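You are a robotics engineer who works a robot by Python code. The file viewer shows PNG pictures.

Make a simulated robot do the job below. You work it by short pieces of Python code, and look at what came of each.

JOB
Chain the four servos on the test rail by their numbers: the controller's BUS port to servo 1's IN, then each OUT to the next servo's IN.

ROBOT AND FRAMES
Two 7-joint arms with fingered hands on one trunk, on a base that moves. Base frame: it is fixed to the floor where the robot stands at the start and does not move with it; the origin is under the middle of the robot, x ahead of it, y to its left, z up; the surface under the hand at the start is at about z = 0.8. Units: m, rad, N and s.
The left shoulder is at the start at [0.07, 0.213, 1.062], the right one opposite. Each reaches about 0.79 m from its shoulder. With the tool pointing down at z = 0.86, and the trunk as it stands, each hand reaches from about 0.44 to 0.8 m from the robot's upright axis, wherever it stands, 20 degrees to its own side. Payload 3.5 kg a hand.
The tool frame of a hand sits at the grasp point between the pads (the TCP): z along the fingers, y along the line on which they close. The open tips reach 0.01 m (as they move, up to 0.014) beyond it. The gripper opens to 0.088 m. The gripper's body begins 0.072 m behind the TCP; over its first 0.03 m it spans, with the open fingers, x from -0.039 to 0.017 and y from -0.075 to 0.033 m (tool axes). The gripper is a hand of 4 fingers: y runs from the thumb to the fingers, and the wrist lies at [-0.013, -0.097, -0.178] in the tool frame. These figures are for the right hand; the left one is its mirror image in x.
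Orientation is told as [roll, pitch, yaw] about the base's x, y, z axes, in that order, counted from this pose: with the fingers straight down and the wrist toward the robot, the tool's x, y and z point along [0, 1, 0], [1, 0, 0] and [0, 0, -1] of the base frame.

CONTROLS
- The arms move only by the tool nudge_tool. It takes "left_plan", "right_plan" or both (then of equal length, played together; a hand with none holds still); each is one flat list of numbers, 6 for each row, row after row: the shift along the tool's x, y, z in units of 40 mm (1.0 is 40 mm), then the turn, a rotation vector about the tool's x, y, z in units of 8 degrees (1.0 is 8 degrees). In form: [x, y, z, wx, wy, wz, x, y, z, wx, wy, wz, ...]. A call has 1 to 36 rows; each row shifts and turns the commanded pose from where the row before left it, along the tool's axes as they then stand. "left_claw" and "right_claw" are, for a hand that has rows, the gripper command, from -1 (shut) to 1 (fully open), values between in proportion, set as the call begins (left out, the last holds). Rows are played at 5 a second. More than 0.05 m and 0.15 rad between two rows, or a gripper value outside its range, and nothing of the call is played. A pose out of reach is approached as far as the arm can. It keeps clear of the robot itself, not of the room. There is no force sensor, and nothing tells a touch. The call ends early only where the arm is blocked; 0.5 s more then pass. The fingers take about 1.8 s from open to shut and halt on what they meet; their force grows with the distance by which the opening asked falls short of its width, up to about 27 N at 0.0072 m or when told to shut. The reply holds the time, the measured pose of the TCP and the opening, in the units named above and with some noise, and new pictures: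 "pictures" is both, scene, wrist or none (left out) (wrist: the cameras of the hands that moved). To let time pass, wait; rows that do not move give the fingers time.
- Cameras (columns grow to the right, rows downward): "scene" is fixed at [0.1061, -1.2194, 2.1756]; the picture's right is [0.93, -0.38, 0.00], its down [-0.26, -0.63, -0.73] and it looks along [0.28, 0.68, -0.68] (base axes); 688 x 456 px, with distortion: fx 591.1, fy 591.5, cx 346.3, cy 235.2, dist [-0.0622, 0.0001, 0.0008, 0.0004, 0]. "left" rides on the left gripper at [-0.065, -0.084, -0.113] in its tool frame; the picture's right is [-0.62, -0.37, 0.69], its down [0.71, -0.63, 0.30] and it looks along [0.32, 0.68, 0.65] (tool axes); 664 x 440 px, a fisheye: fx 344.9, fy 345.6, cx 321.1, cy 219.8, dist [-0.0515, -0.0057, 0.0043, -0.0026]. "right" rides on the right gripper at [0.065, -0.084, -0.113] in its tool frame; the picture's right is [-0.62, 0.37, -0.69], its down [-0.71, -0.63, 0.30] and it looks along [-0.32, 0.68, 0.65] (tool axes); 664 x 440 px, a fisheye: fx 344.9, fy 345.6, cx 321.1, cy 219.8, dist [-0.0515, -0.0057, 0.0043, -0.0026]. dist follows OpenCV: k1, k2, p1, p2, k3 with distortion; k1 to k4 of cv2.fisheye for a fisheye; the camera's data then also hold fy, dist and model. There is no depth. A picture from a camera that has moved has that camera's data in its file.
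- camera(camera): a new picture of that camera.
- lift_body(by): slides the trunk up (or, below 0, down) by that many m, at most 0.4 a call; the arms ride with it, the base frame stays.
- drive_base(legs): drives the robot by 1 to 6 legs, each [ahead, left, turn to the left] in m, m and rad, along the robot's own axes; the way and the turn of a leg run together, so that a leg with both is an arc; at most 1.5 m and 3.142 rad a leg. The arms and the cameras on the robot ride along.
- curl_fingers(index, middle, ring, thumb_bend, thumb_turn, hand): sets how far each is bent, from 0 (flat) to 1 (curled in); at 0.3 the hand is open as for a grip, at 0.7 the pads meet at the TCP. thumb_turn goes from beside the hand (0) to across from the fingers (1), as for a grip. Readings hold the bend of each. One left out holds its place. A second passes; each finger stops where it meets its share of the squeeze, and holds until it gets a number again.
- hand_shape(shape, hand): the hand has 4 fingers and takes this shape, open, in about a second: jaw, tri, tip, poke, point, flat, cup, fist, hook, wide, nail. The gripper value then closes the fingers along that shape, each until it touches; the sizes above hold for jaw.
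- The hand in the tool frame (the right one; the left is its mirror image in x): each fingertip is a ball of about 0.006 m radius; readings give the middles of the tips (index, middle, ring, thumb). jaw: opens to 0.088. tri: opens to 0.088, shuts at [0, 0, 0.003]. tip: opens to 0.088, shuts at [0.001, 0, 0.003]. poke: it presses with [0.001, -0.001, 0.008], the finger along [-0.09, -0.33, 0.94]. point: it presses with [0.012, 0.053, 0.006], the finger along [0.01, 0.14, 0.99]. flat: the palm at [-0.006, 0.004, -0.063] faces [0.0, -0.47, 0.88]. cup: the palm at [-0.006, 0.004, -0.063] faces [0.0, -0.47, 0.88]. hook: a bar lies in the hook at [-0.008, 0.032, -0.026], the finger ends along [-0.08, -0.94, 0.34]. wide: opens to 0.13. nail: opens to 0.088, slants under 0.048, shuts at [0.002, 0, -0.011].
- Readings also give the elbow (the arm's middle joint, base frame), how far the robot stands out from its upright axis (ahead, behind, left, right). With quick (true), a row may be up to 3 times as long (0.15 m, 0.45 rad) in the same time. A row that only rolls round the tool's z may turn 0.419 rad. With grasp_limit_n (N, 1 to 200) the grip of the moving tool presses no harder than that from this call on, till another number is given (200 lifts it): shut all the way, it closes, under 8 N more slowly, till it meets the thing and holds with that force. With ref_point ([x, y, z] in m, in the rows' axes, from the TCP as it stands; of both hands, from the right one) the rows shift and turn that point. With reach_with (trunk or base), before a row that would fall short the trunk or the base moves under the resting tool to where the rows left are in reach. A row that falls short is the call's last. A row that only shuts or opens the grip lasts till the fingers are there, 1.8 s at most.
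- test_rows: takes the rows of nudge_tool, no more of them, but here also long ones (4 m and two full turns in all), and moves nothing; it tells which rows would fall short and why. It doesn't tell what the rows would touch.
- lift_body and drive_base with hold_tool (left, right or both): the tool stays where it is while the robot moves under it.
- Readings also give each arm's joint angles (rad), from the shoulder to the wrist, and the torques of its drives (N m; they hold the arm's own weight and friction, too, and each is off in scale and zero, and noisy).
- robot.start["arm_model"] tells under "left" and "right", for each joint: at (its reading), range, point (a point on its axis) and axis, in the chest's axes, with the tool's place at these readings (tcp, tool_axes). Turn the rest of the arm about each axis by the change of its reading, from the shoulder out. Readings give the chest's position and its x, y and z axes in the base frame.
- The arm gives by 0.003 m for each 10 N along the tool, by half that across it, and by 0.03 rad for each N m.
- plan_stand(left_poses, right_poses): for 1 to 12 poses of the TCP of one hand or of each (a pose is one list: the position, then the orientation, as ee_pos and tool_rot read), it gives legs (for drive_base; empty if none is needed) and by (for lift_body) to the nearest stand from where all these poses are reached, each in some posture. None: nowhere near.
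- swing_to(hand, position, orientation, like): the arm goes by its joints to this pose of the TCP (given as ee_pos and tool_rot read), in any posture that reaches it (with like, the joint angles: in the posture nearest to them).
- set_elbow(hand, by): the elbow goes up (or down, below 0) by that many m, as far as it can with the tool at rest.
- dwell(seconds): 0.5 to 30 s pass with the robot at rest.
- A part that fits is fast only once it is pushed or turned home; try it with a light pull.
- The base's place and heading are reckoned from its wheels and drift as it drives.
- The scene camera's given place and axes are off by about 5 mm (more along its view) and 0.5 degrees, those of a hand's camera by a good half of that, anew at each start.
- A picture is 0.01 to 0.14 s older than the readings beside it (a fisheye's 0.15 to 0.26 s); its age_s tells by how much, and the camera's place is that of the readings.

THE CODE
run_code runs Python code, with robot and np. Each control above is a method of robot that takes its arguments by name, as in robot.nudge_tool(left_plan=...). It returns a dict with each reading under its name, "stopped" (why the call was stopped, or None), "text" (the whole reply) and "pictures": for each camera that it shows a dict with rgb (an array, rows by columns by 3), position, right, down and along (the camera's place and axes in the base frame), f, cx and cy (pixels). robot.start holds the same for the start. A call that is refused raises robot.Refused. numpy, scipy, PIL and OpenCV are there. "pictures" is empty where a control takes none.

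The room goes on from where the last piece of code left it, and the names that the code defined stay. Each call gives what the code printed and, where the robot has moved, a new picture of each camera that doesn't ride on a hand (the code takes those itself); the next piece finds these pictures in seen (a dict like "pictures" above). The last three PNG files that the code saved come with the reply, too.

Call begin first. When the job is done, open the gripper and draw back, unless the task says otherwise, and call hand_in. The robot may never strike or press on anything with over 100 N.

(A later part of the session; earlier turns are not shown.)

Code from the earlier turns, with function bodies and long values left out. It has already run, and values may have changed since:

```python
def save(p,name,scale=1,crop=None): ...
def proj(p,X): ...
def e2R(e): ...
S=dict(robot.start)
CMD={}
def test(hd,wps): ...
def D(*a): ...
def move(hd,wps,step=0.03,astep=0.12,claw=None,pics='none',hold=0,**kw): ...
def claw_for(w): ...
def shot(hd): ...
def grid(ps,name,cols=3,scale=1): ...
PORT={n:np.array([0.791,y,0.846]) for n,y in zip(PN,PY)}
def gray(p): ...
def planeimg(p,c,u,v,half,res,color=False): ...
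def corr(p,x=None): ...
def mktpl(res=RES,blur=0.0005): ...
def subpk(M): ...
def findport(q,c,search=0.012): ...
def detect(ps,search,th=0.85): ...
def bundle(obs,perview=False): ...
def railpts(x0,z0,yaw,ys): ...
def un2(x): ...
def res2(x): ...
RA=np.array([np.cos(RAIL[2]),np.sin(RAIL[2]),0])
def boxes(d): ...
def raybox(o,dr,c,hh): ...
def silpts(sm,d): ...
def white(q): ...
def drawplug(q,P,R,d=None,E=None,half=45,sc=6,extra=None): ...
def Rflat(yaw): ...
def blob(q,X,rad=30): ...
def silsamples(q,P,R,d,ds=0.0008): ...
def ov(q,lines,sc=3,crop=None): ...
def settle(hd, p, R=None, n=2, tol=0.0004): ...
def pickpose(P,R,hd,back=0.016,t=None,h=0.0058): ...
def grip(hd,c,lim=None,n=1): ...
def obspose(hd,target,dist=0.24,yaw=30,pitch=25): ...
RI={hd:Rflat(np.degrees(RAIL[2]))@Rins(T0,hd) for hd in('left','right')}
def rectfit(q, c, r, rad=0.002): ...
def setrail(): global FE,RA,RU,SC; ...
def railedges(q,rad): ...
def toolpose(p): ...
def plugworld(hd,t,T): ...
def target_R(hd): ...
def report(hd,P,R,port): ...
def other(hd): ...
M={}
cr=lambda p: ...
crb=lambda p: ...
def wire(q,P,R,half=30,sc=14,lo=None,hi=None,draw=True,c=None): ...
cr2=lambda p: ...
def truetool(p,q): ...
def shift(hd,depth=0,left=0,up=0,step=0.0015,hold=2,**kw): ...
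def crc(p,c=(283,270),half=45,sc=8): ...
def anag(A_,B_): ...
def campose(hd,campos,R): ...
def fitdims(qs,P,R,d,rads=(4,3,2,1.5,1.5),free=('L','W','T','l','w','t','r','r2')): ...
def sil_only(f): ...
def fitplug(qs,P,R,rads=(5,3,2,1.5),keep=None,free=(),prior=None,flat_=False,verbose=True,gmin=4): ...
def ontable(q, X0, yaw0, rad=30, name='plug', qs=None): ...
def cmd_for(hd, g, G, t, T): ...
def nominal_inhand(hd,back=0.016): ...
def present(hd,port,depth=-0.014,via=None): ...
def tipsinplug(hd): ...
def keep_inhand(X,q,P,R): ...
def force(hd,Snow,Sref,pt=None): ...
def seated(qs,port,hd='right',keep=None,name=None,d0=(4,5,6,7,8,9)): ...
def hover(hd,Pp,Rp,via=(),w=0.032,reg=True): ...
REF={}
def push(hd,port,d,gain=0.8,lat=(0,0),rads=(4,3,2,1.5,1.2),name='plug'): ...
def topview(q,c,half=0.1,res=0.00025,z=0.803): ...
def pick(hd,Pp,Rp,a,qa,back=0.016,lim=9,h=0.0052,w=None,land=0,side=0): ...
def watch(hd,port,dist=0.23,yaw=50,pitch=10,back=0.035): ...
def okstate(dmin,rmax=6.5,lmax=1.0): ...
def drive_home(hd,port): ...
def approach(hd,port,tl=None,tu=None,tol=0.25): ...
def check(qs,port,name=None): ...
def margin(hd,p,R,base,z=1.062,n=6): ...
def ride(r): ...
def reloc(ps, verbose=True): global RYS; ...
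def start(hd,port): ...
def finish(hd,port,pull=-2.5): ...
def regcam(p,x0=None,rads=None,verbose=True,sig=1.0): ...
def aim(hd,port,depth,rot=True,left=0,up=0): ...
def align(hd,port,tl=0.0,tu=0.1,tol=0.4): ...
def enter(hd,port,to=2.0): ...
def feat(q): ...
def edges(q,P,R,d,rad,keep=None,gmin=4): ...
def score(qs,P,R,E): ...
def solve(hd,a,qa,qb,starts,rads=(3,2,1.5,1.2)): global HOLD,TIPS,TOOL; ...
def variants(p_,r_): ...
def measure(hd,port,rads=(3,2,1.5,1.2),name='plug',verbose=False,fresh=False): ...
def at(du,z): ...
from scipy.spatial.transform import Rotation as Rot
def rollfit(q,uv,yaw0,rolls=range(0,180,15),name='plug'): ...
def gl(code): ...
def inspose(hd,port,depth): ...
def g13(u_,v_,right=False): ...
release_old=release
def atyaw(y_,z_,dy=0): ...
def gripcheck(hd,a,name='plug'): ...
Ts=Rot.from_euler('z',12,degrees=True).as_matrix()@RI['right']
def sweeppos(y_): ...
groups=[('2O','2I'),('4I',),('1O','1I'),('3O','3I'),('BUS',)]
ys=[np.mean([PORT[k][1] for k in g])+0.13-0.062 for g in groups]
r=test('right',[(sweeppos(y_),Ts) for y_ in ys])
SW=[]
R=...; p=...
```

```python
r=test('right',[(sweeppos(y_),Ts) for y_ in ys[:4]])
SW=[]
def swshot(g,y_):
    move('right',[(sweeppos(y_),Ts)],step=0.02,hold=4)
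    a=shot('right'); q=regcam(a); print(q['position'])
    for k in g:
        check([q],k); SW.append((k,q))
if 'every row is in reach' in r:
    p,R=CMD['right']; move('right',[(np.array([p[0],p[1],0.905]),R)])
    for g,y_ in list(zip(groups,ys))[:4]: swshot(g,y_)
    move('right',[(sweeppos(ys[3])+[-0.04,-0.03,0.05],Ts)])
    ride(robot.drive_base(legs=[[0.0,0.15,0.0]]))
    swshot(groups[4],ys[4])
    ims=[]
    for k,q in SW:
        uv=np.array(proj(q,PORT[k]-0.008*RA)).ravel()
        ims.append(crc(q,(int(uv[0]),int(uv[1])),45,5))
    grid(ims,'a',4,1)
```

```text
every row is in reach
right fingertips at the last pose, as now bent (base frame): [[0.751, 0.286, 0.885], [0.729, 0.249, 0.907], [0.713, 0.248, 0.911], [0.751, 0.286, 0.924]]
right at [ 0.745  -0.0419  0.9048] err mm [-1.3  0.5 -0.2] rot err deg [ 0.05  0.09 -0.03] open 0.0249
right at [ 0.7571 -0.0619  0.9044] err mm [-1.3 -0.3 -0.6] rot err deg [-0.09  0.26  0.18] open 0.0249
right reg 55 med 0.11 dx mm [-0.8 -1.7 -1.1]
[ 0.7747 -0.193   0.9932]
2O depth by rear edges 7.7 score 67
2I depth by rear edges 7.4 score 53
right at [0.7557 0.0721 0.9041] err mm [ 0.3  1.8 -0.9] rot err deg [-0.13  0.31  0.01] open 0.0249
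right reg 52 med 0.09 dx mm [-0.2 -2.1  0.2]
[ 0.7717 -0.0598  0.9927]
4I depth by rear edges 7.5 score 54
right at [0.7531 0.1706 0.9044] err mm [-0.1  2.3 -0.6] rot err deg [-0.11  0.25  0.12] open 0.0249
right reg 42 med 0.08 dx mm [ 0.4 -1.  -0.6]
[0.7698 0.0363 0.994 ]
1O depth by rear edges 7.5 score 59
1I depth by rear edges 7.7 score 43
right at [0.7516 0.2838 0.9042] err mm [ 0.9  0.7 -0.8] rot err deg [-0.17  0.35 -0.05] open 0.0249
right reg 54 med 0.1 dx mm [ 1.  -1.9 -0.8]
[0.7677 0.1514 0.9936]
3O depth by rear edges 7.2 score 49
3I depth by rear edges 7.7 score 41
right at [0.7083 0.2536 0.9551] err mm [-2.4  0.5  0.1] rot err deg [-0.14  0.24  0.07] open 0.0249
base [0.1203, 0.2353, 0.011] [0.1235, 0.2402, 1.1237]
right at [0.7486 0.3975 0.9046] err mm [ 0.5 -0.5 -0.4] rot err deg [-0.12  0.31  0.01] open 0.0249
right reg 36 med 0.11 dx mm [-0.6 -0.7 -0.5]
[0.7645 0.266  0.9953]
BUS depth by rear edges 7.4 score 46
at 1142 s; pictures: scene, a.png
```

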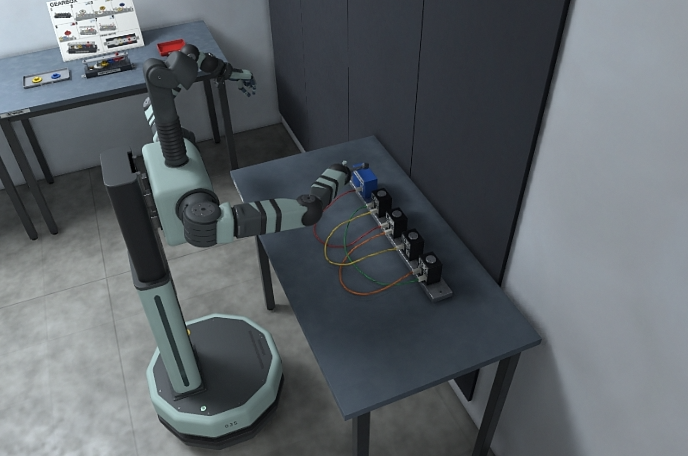

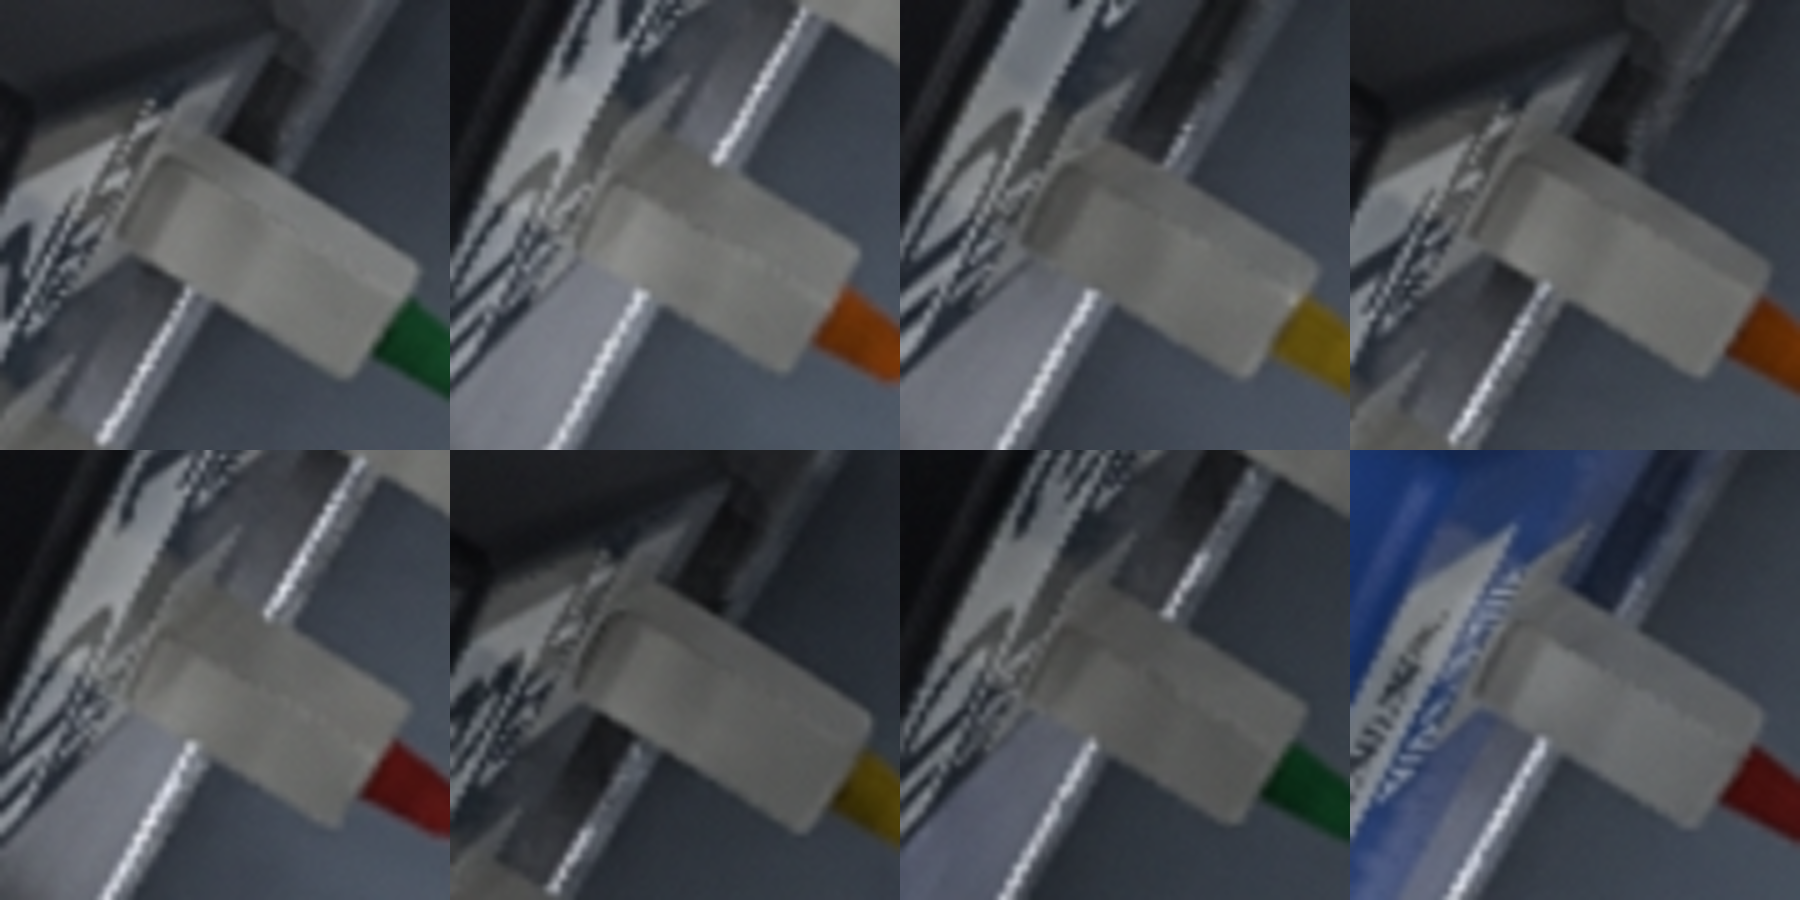

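```python
def straddle(hd,port,off=0.014,lean=0):
    s_=-1 if hd=='right' else 1
    Tn=Rot.from_euler('z',s_*lean,degrees=True).as_matrix()@RI[hd]
    Rq=target_R(hd); Pq=PORT[port].copy()
    tgt=Pq-0.0165*RA
    tn=tgt-Tn@np.array([0,0,0.003])
    d1=-0.022*RA+s_*off*np.array([0,1.,0])
    w=[(tn+d1-0.005*RA+[0,s_*0.005,0.075],Tn),(tn+d1+[0,0,0.05],Tn)]
    r=test(hd,w+[(tn+d1,Tn),(tn,Tn),(tn+0.012*RA,Tn)])
    if 'every row is in reach' not in r: return None
    move(hd,w,step=0.02,claw=claw_for(0.026),hold=2)
    a=shot(hd); q=regcam(a); t_,T_=truetool(a,q); oc=t_-CMD[hd][0]; print('offset',np.round(oc*1e3,1))
    oc=np.clip(oc,-0.003,0.003)
    move(hd,[(tn+d1-oc,Tn)],step=0.005,hold=1)
    a0=shot(hd)
    move(hd,[(tn-oc,Tn)],step=0.004,hold=3)
    a=shot(hd); q=regcam(a); t_,T_=truetool(a,q)
    tips=np.array(S[hd+'_fingertips'])[[0,3]]
    tp=np.array([(Rq.T@(t_+T_@x-Pq))*1e3 for x in tips]); print('tips',np.round(tp,1))
    check([q],port,'plug')
    grid([a0,a],'a',2,1.3)
    return tp
a=shot('right')
move('right',[(sweeppos(ys[4])+[-0.05,-0.05,0.05],RI['right'])])
tp=straddle('right','3O')
```

```text
right at [0.6977 0.3483 0.9565] err mm [-0.4  0.3  1.5] rot err deg [ 0.13 -0.09 -0.14] open 0.0249
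every row is in reach
right fingertips at the last pose, as now bent (base frame): [[0.784, 0.198, 0.827], [0.754, 0.166, 0.849], [0.738, 0.168, 0.852], [0.784, 0.197, 0.866]]
right at [0.7481 0.1816 0.8957] err mm [-0.9  0.9  0.1] rot err deg [ 0.05 -0.09 -0.02] open 0.0249
right reg 193 med 0.12 dx mm [-1.1 -0.6  1.1]
offset [-0.   0.6  0.9]
right at [0.7484 0.1804 0.8461] err mm [-0.6  0.3  1.5] rot err deg [-0.03 -0.03 -0.25] open 0.0249
right at [0.7708 0.1935 0.8458] err mm [-0.2 -1.1  1.2] rot err deg [-0.    0.01  0.03] open 0.0249
right reg 202 med 0.15 dx mm [-1.5  0.1  1.1]
tips [[-15.8 -18.9  -1.1]
 [-16.   20.7   0.5]]
3O depth by rear edges 7.4 score 28
at 1153 s; pictures: scene, plug.png, a.png
```

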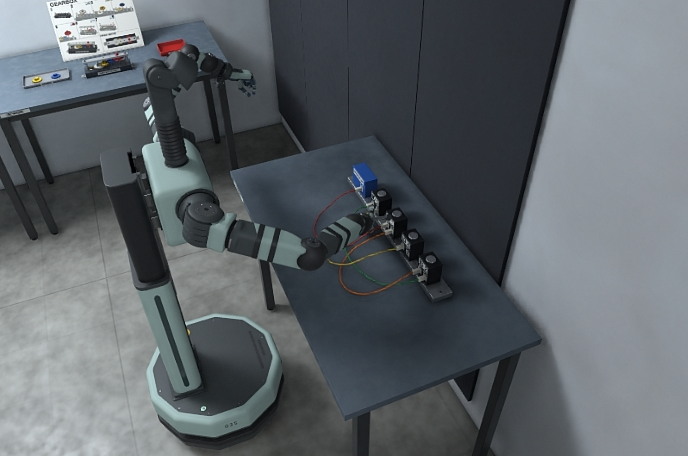

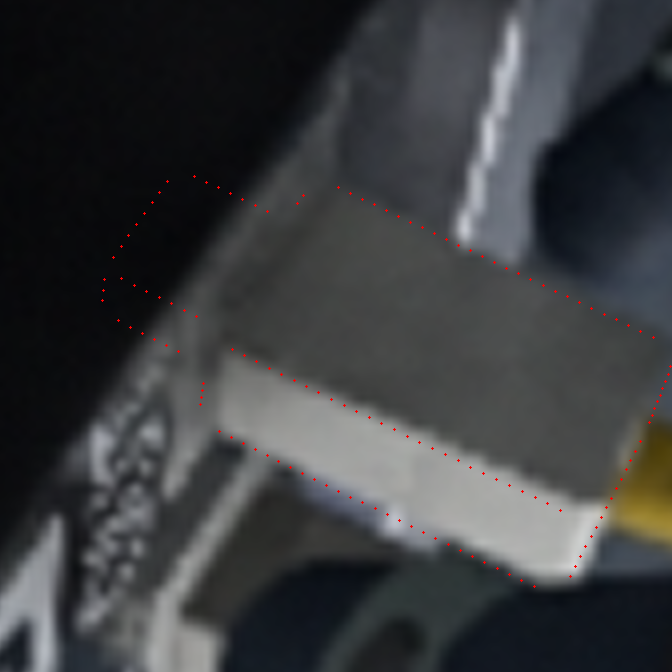

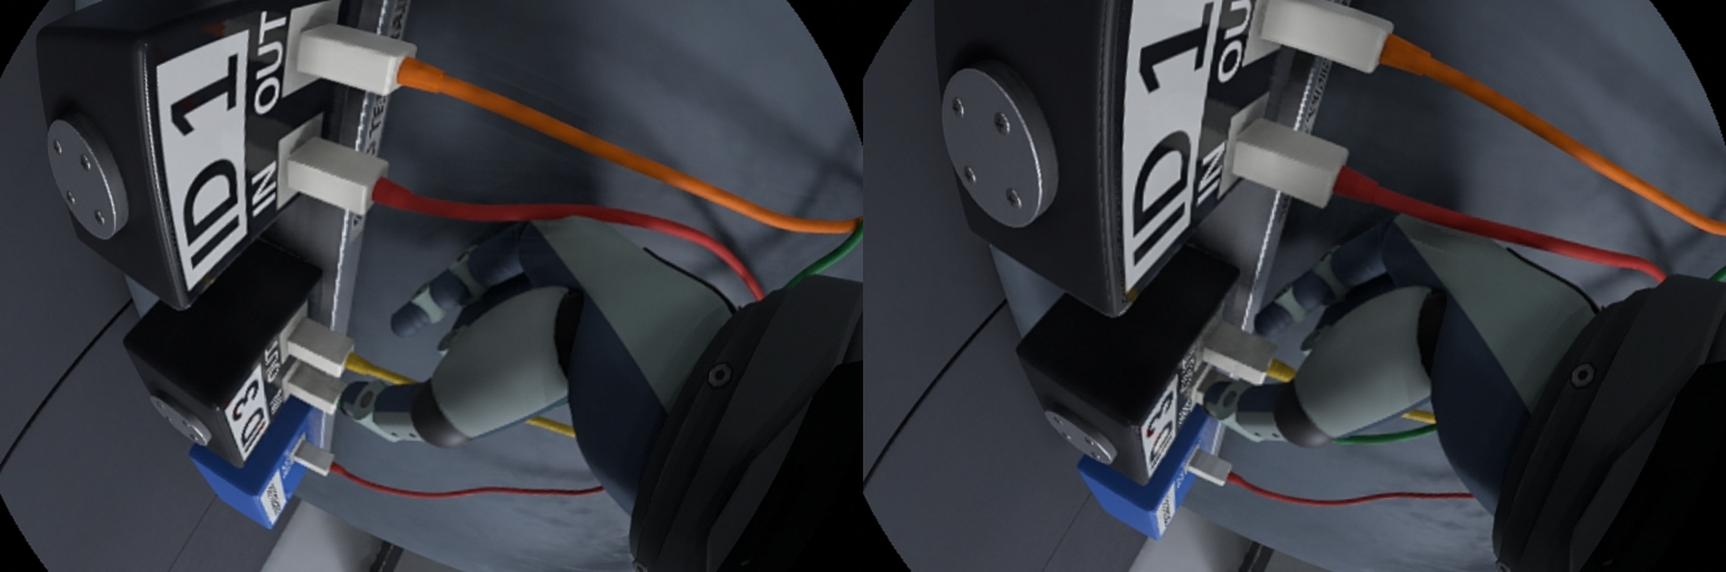

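```python
def repress(hd,port,Fm=13.0):
    p0,R_=CMD[hd]; p0=p0.copy()
    shot(hd); REF[hd]=dict(S)
    grip(hd,claw_for(0.018),n=1)
    grip(hd,-1,12,1)
    tp=np.array(S[hd+'_fingertips'])[[0,3]]
    if np.linalg.norm(tp[0]-tp[1])<0.017: print('tips too close',tp)
    else:
        tot=0
        for d_ in (4,3,2,2):
            shift(hd,d_,0,0.25*d_/3); tot+=d_
            a=shot(hd); F=force(hd,S,REF[hd])[0]; print('  F',F,S[hd+'_fingertips'][0],S[hd+'_fingertips'][3])
            if F[0]>Fm: break
        q=regcam(a); check([q],port)
        shift(hd,-(tot-4.0),0,0,hold=1)
        print('  F',force(hd,S,REF[hd])[0])
    move(hd,[(CMD[hd][0],R_)],claw=claw_for(0.026),hold=4)
    move(hd,[(p0,R_)],step=0.002,hold=3)
    a=shot(hd); q=regcam(a); check([q],port,'plug')
    return a
a=repress('right','3O')
```

```text
open 0.0171 [0.0009, 0.0112, 0.003] [-0.0003, -0.0119, 0.0009] [0.7708 0.1936 0.8455]
open 0.0123 [0.0009, 0.0099, 0.0028] [0.0009, -0.0102, 0.0017] [0.7691 0.1951 0.8451]
right at [0.772  0.1955 0.8452] err mm [-3.   0.8  0.2] rot err deg [-0.06  0.15  0.09] open 0.0119
  F [6.  0.6 1.5] [0.0009, 0.0099, 0.0028] [-0.0015, -0.0112, 0.0021]
right at [0.773  0.195  0.8447] err mm [-5.   0.2 -0.5] rot err deg [-0.03  0.16  0.38] open 0.0119
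  F [11.9  1.   0.2] [0.0009, 0.0099, 0.0028] [-0.0015, -0.0112, 0.0021]
right at [0.7739 0.1947 0.8451] err mm [-6.1 -0.1 -0.3] rot err deg [-0.04  0.21  0.38] open 0.0119
  F [12.2  0.9 -0.2] [0.0009, 0.0099, 0.0028] [-0.0003, -0.0112, 0.0018]
right at [0.7757 0.1953 0.8451] err mm [-6.3  0.4 -0.5] rot err deg [-0.03  0.1   0.32] open 0.0119
  F [12.6  0.7  0. ] [0.0009, 0.0099, 0.0028] [0.0011, -0.0105, 0.0021]
right reg 156 med 0.13 dx mm [ 0.4 -1.3  2.2]
3O depth by rear edges 3.9 score 20
right at [0.774  0.1958 0.8462] err mm [-1.   1.1  0.6] rot err deg [-0.14  0.07  0.03] open 0.012
  F [ 3.4 -0.9  1.9]
right at [0.7763 0.1956 0.8461] err mm [1.3 0.9 0.5] rot err deg [-0.    0.01 -0.02] open 0.0281
right at [0.7699 0.1949 0.8477] err mm [-1.1  0.3  3.1] rot err deg [-0.    0.01 -0.02] open 0.0281
right reg 204 med 0.14 dx mm [-0.1 -1.4  0.5]
3O depth by rear edges 7.8 score 28
at 1168 s; pictures: scene, plug.png
```

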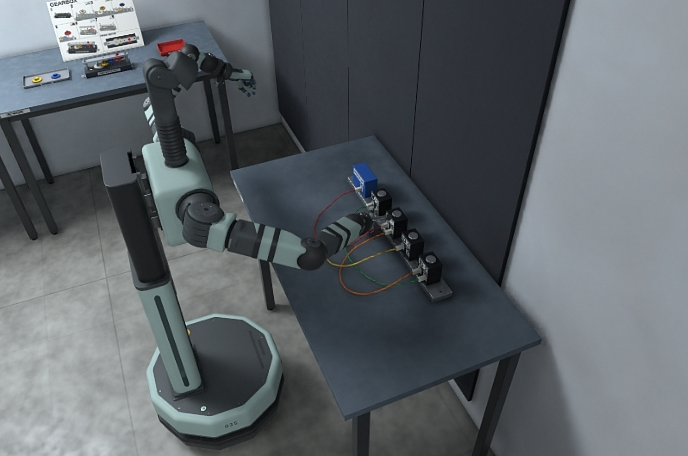

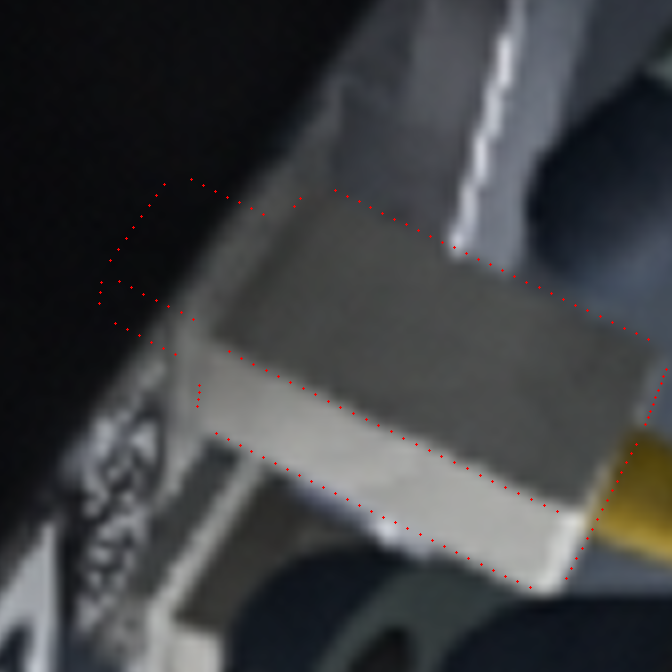

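```python
def backout(hd,off=0.014):
    p_,R_=CMD[hd]; s_=-1 if hd=='right' else 1
    d1=-0.022*RA+s_*off*np.array([0,1.,0])
    move(hd,[(p_+d1,R_)],step=0.005)
    move(hd,[(p_+d1+np.array([0,s_*0.002,0.025]),R_),(p_+d1-0.005*RA+np.array([0,s_*0.005,0.075]),R_)],step=0.008)
save(a,'b',2)
backout('right')
for dy in (0,0.012,-0.012):
    swshot(groups[3],ys[3]+dy)
for dy in (0,0.012,-0.012):
    swshot(groups[2],ys[2]+dy)
for dy in (0,0.012):
    swshot(groups[4],ys[4]+dy)
```

```text
right at [0.7483 0.1815 0.8465] err mm [-0.7  1.4  1.9] rot err deg [-0.01  0.01 -0.2 ] open 0.0281
right at [0.7443 0.1739 0.9201] err mm [ 0.3 -1.   0.5] rot err deg [-0.    0.01 -0.14] open 0.0281
right at [0.7518 0.2844 0.906 ] err mm [1.1 1.3 1. ] rot err deg [ 0.09  0.2  -0.35] open 0.0281
right reg 53 med 0.07 dx mm [-0.8  0.6  0.6]
[0.7666 0.1518 0.9952]
3O depth by rear edges 7.7 score 52
3I depth by rear edges 7.7 score 46
right at [0.7499 0.2947 0.9068] err mm [-0.5 -0.4  1.8] rot err deg [ 0.12  0.25 -0.29] open 0.0281
right reg 50 med 0.07 dx mm [-1.  -0.5 -0.5]
[0.7666 0.1635 0.9951]
3O depth by rear edges 7.8 score 47
3I depth by rear edges 7.7 score 47
right at [0.7514 0.2713 0.9068] err mm [0.4 0.2 1.8] rot err deg [ 0.13  0.24 -0.35] open 0.0281
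right reg 31 med 0.09 dx mm [ 0.4 -0.3  0.2]
[0.7671 0.1386 0.9968]
3O depth by rear edges 7.6 score 47
3I depth by rear edges 7.5 score 45
right at [0.7536 0.168  0.907 ] err mm [ 0.4 -0.3  2. ] rot err deg [ 0.1   0.19 -0.35] open 0.0281
right reg 57 med 0.07 dx mm [-1.1  0.5  0.3]
[0.7691 0.0362 0.9957]
1O depth by rear edges 7.4 score 61
1I depth by rear edges 7.6 score 52
right at [0.7536 0.1806 0.9068] err mm [0.6 0.3 1.8] rot err deg [ 0.11  0.25 -0.29] open 0.0281
right reg 53 med 0.09 dx mm [-0.7 -0.6 -0.1]
[0.7691 0.0481 0.9955]
1O depth by rear edges 7.5 score 67
1I depth by rear edges 7.6 score 60
right at [0.7544 0.1564 0.9058] err mm [0.9 0.1 0.8] rot err deg [ 0.07  0.14 -0.46] open 0.0281
right reg 44 med 0.08 dx mm [ 0.  -0.1 -0.4]
[0.7693 0.0239 0.9955]
1O depth by rear edges 7.5 score 68
1I depth by rear edges 7.6 score 55
right at [0.7499 0.397  0.9073] err mm [ 1.8 -1.   2.3] rot err deg [ 0.06  0.15 -0.23] open 0.0281
right reg 33 med 0.09 dx mm [-0.   0.5 -0. ]
[0.7655 0.2653 0.9957]
BUS depth by rear edges 7.5 score 43
right at [0.751  0.4092 0.9068] err mm [ 3.1 -0.8  1.8] rot err deg [ 0.09  0.2  -0.35] open 0.0281
right reg 38 med 0.05 dx mm [0.2 0.5 0.2]
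[0.7656 0.2766 0.9955]
BUS depth by rear edges 7.5 score 44
at 1191 s; pictures: scene, b.png
```

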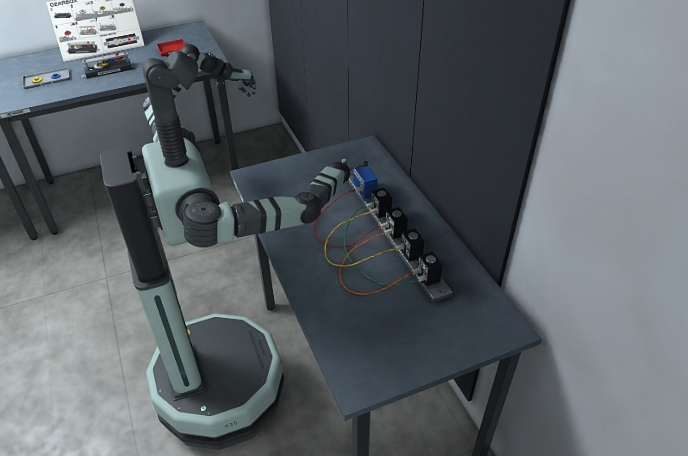

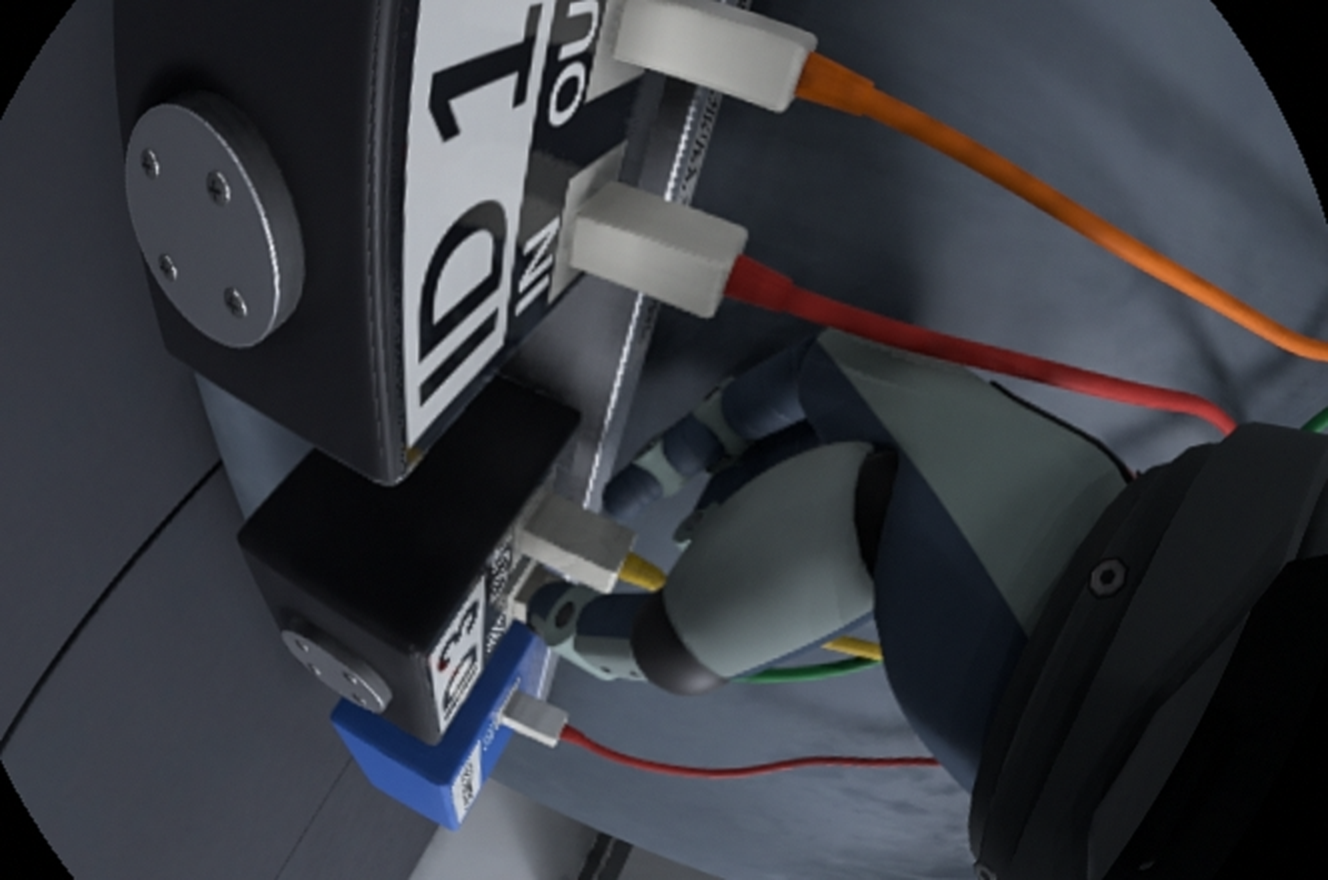

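```python
move('right',[(sweeppos(ys[4])+[-0.03,-0.06,0.04],RI['right'])])
tp=straddle('right','1O')
if tp is not None and abs(tp[:,2].mean())<1.6 and abs(tp[:,1].mean())<2.5 and -19<tp[:,0].mean()<-13:
    a=repress('right','1O',Fm=11.5)
    backout('right')
    swshot(groups[2],ys[2])
```

```text
right at [0.7202 0.3378 0.9492] err mm [ 2.1 -0.2  4.2] rot err deg [ 0.01  0.01 -0.25] open 0.0281
every row is in reach
right fingertips at the last pose, as now bent (base frame): [[0.788, 0.082, 0.828], [0.758, 0.051, 0.851], [0.742, 0.052, 0.853], [0.788, 0.081, 0.866]]
right at [0.7528 0.0638 0.8973] err mm [ 1.  -2.   1.7] rot err deg [-0.12 -0.18 -0.08] open 0.0281
right reg 191 med 0.15 dx mm [-1.2 -0.7  0.2]
offset [ 1.3 -1.6  2.1]
right at [0.7506 0.0658 0.8451] err mm [ 0.2 -1.6  1.6] rot err deg [-0.11 -0.19 -0.02] open 0.0281
right at [0.7718 0.0794 0.8463] err mm [-0.6 -2.6  2.8] rot err deg [-0.1  -0.13 -0.25] open 0.0281
right reg 198 med 0.13 dx mm [-1.6 -0.6  0.4]
tips [[-17.1 -17.9  -0.5]
 [-16.3  20.2   0.2]]
1O depth by rear edges 7.6 score 27
open 0.0183 [0.0002, 0.0137, 0.0027] [0.0001, -0.0137, 0.0022] [0.7718 0.0793 0.8461]
open 0.0085 [0.0002, 0.0111, 0.0032] [0.0005, -0.0094, 0.0026] [0.7719 0.0795 0.8467]
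right at [0.7746 0.0811 0.8465] err mm [-1.8 -1.   2.7] rot err deg [-0.15  0.06  0.09] open 0.0095
  F [ 5.8  0.9 -1.6] [0.0002, 0.0111, 0.0032] [-0.0008, -0.0102, 0.0022]
right at [0.7758 0.0813 0.8464] err mm [-3.6 -0.8  2.3] rot err deg [-0.18  0.21  0.09] open 0.0095
  F [11.1  1.  -2.6] [0.0002, 0.0111, 0.0032] [-0.0008, -0.0102, 0.0022]
right at [0.7765 0.0805 0.8462] err mm [-4.9 -1.7  2. ] rot err deg [-0.13  0.18  0.21] open 0.0096
  F [13.4  1.1 -3.1] [0.0002, 0.0111, 0.0032] [-0.0009, -0.0098, 0.0015]
right reg 168 med 0.15 dx mm [-1.2 -1.3  0.3]
1O depth by rear edges 7.7 score 9
right at [0.7743 0.0808 0.8461] err mm [-2.1 -1.3  1.9] rot err deg [-0.16 -0.03 -0.14] open 0.0096
  F [ 6.8  1.  -2. ]
right at [0.7772 0.0813 0.847 ] err mm [ 0.8 -0.8  2.8] rot err deg [-0.13 -0.17 -0.02] open 0.0262
right at [0.7743 0.0817 0.8467] err mm [ 1.9 -0.3  3.2] rot err deg [-0.03 -0.04 -0.25] open 0.0262
right reg 176 med 0.15 dx mm [-0.7 -0.7  1.5]
1O depth by rear edges 7.6 score 24
right at [0.7518 0.0672 0.8457] err mm [ 1.4 -0.2  2.2] rot err deg [-0.13 -0.18 -0.14] open 0.0262
right at [0.7462 0.0618 0.9224] err mm [ 0.8 -0.5  3.9] rot err deg [-0.13 -0.17 -0.25] open 0.0262
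right at [0.755  0.169  0.9088] err mm [1.8 0.7 3.8] rot err deg [ 0.09  0.13 -0.35] open 0.0262
right reg 28 med 0.14 dx mm [-1.2  1.   1.3]
[0.7711 0.0354 0.9979]
1O depth by rear edges 7.5 score 57
1I depth by rear edges 7.5 score 50
at 1224 s; pictures: scene, a.png, plug.png
```

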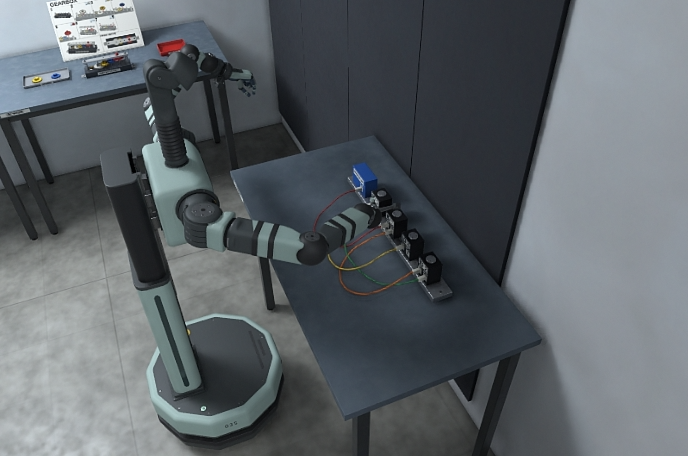

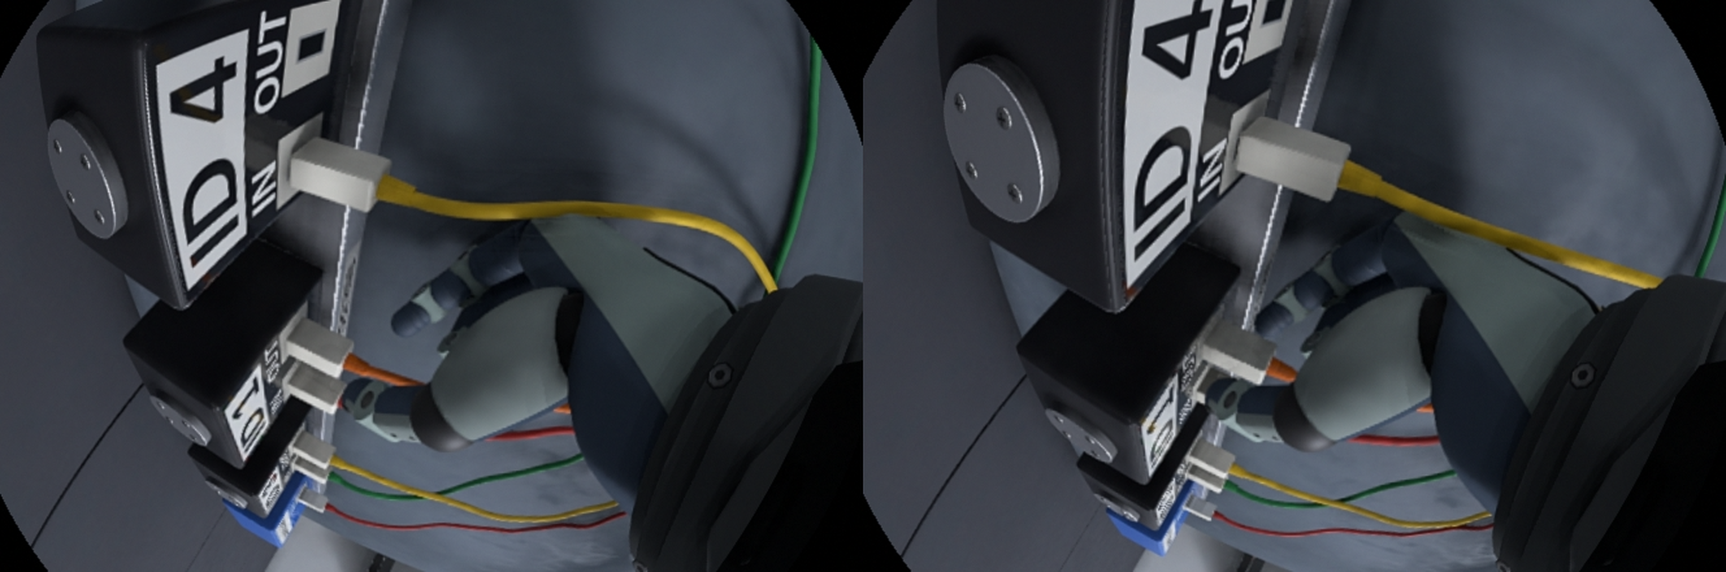

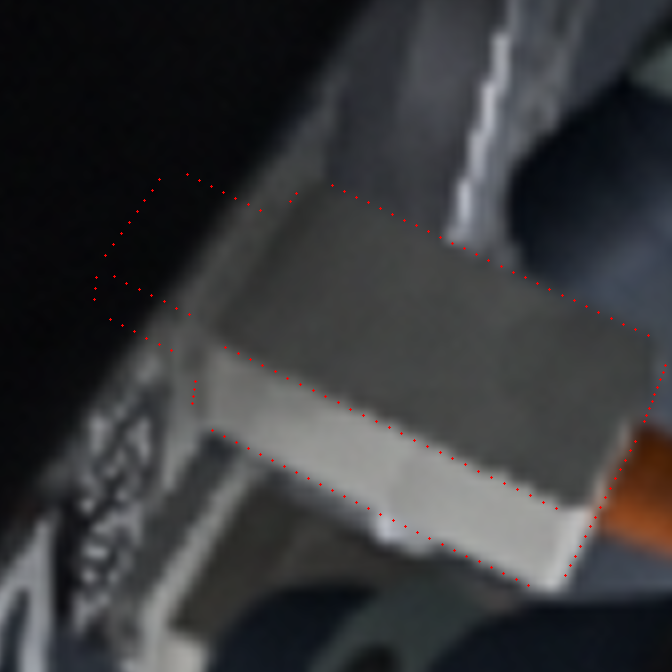

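```python
move('right',[(sweeppos(ys[2])+[-0.04,-0.04,0.07],RI['right']),(np.array([0.66,0.04,1.02]),e2R(D(0,-10,10)))])
move('left',[(np.array([0.66,0.44,1.02]),e2R(D(0,-10,-10)))])
ride(robot.drive_base(legs=[[-0.012,-0.32,-0.005]]))
a=shot('right');b=shot('left');reloc([a,b])
move('right',[(np.array([0.60,-0.55,1.02]),e2R(D(0,-10,0)))])
move('left',[(np.array([0.70,-0.03,0.98]),RI['left'])])
tp=straddle('left','2I')
```

```text
right at [0.6612 0.0397 1.0229] err mm [ 1.2 -0.3  2.9] rot err deg [ 0.07 -0.42  0.03] open 0.0262
left at [0.6597 0.4378 1.021 ] err mm [-0.3 -2.2  1. ] rot err deg [ 0.3  -0.25 -0.14] open 0.0076
base [0.1051, -0.0822, 0.004] [0.1134, -0.0822, 1.1228]
right reg n 233 232 med 0.07 dx mm [0.6 1.4 0.2] mrad [0.5 2.5 2.4] rects [6, 7, 8, 10, 11, 12]
left reg n 523 513 med 0.09 dx mm [ 1.3 -1.1  0.6] mrad [0.6 1.8 2.3] rects [1, 2, 3, 4, 5, 6, 7, 8, 9, 10, 11, 12, 13]
  yaw mrad 2.2 shift at rail mm [-0.6  1.8  0.3]
right reg n 232 231 med 0.07 dx mm [ 0.1  0.1 -0. ] mrad [1.2 1.2 1. ] rects [6, 7, 8, 10, 11, 12]
left reg n 523 513 med 0.09 dx mm [0.8 0.2 0.3] mrad [-1.   0.9  1.2] rects [1, 2, 3, 4, 5, 6, 7, 8, 9, 10, 11, 12, 13]
  yaw mrad 0.2 shift at rail mm [-0.   0.   0.3]
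right at [ 0.5997 -0.5499  1.0206] err mm [-0.3  0.1  0.6] rot err deg [ 0.06 -0.03  0.01] open 0.0262
left at [ 0.6985 -0.0306  0.9814] err mm [-1.5 -0.6  1.4] rot err deg [-0.22  0.03 -0.16] open 0.0076
every row is in reach
left fingertips at the last pose, as now bent (base frame): [[0.793, -0.111, 0.838], [0.761, -0.082, 0.85], [0.746, -0.085, 0.853], [0.791, -0.111, 0.857]]
left at [ 0.7576 -0.0967  0.8949] err mm [ 1.4 -1.3 -0.7] rot err deg [-0.27  0.03 -0.05] open 0.027
left reg 157 med 0.16 dx mm [ 0.4 -0.1 -0.2]
offset [ 0.6 -0.9  1. ]
left at [ 0.7565 -0.0949  0.8473] err mm [ 0.9 -0.4  2.7] rot err deg [-0.16  0.01  0.01] open 0.027
left at [ 0.7775 -0.1082  0.8463] err mm [-0.1 -0.2  1.7] rot err deg [-0.22  0.02 -0.16] open 0.027
left reg 160 med 0.12 dx mm [ 0.8 -1.2 -1.3]
tips [[-16.7  18.3   1.2]
 [-17.5 -20.5   1.9]]
2I depth by rear edges 7.6 score 52
at 1254 s; pictures: scene, plug.png, a.png
```

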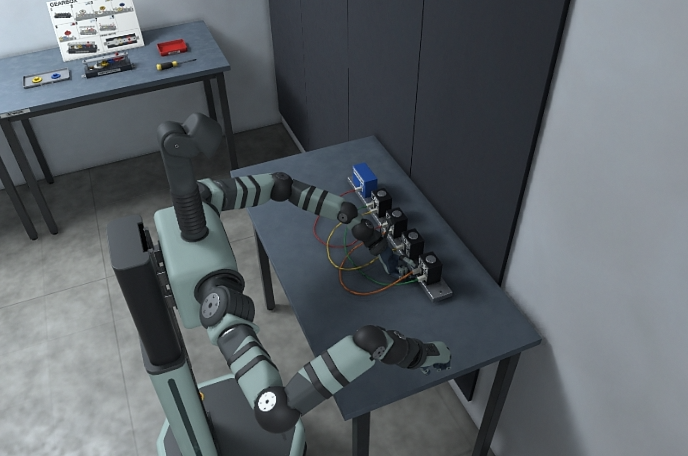

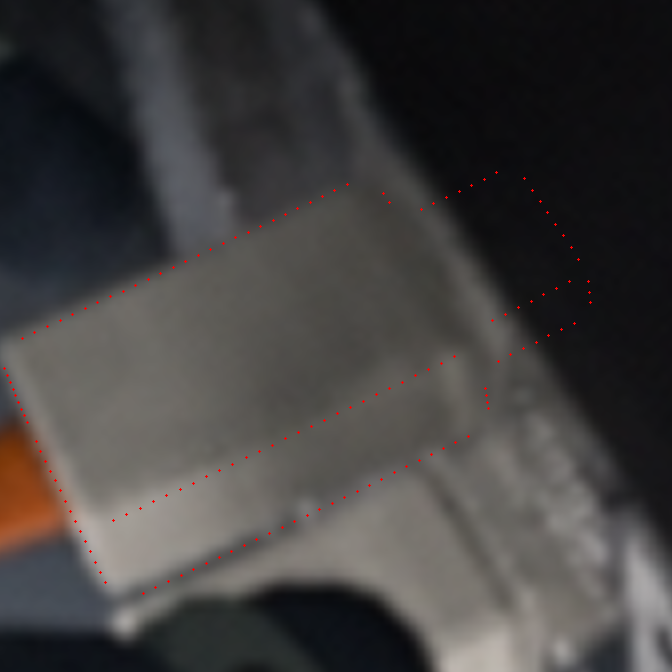

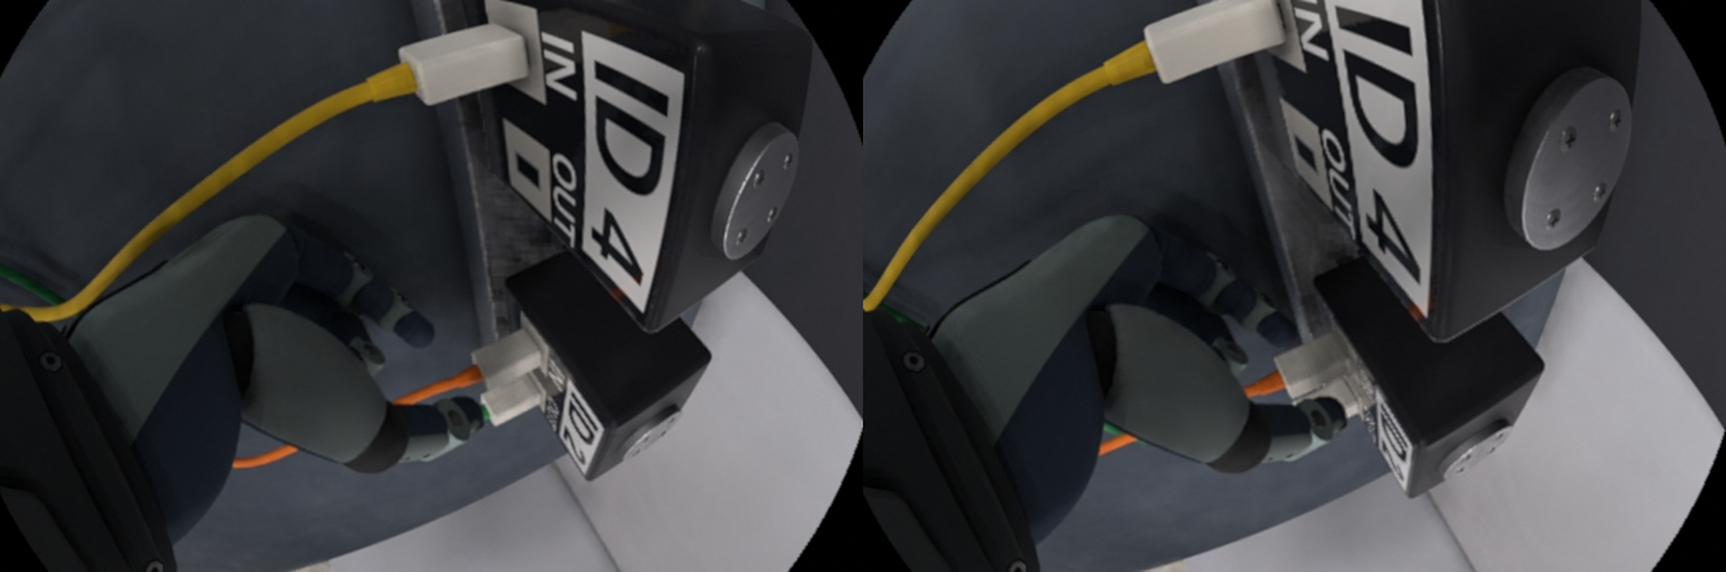

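```python
shift('left',0,-1.6,-0.8)
a=repress('left','2I',Fm=11.5)
q=regcam(a,) ; check([q],'2O')
backout('left')
tp=straddle('left','4I')
```

```text
left at [ 0.7771 -0.1097  0.8464] err mm [-0.5 -0.1  2.6] rot err deg [-0.22  0.02 -0.22] open 0.027
open 0.0164 [-0.0005, 0.0134, 0.0025] [-0.0003, -0.0118, 0.0021] [ 0.777  -0.1098  0.8463]
open 0.0136 [-0.0016, 0.0104, 0.0019] [0.0002, -0.0114, 0.0023] [ 0.7783 -0.1104  0.846 ]
left at [ 0.7787 -0.1104  0.8455] err mm [-2.9 -1.   1.4] rot err deg [-0.09  0.05 -0.34] open 0.0136
  F [ 5.9 -1.3 -0.9] [-0.0012, 0.0105, 0.003] [0.0008, -0.0116, 0.0012]
left at [ 0.7791 -0.1103  0.8456] err mm [-5.5 -0.9  1.2] rot err deg [-0.18  0.28 -0.62] open 0.0137
  F [ 9.9 -2.2 -0.4] [-0.0012, 0.0105, 0.003] [0.0008, -0.0116, 0.0012]
left at [ 0.7801 -0.111   0.8457] err mm [-6.5 -1.7  1.1] rot err deg [-0.21  0.33 -0.62] open 0.0137
  F [12.3 -2.5 -0.9] [-0.0012, 0.0105, 0.003] [0.0008, -0.0116, 0.0012]
left reg 138 med 0.11 dx mm [ 0.5 -1.8 -0.2]
2I depth by rear edges 7.5 score 43
left at [ 0.7787 -0.11    0.8456] err mm [-2.9 -0.6  1. ] rot err deg [-0.14  0.08 -0.39] open 0.0138
  F [ 7.6 -1.2 -1.5]
left at [ 0.7825 -0.1095  0.8468] err mm [ 0.9 -0.1  2.2] rot err deg [-0.16  0.02 -0.28] open 0.0287
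left at [ 0.7771 -0.1094  0.8456] err mm [-0.5  0.2  1.8] rot err deg [-0.16  0.02 -0.28] open 0.0287
left reg 158 med 0.11 dx mm [ 0.2 -0.3 -0.9]
2I depth by rear edges 7.6 score 50
left reg 158 med 0.11 dx mm [ 0.2 -0.3 -0.9]
2O depth by rear edges 7.6 score 15
left at [ 0.7561 -0.0942  0.8469] err mm [0.4 1.9 3.1] rot err deg [-0.22  0.02 -0.05] open 0.0287
left at [ 0.7507 -0.0921  0.9206] err mm [ 0.  -0.8  1.8] rot err deg [-0.16  0.02 -0.16] open 0.0287
every row is in reach
left fingertips at the last pose, as now bent (base frame): [[0.789, 0.004, 0.828], [0.758, 0.034, 0.85], [0.742, 0.032, 0.853], [0.788, 0.005, 0.866]]
left at [0.7528 0.0195 0.8982] err mm [-0.3 -0.   2.6] rot err deg [-0.16  0.01 -0.05] open 0.0287
left reg 182 med 0.15 dx mm [-0.3 -1.2 -0.8]
offset [0.3 0.5 1.6]
left at [0.7531 0.0195 0.8469] err mm [0.3 0.4 2.9] rot err deg [-0.1   0.01 -0.22] open 0.0287
left at [0.7746 0.0065 0.846 ] err mm [-0.2  0.9  2. ] rot err deg [-0.22  0.01 -0.22] open 0.0287
left reg 168 med 0.14 dx mm [-0.4  0.3 -1.4]
tips [[-15.8  19.9  -0.2]
 [-16.4 -18.9   1.1]]
4I depth by rear edges 7.3 score 61
at 1280 s; pictures: scene, plug.png, a.png
```

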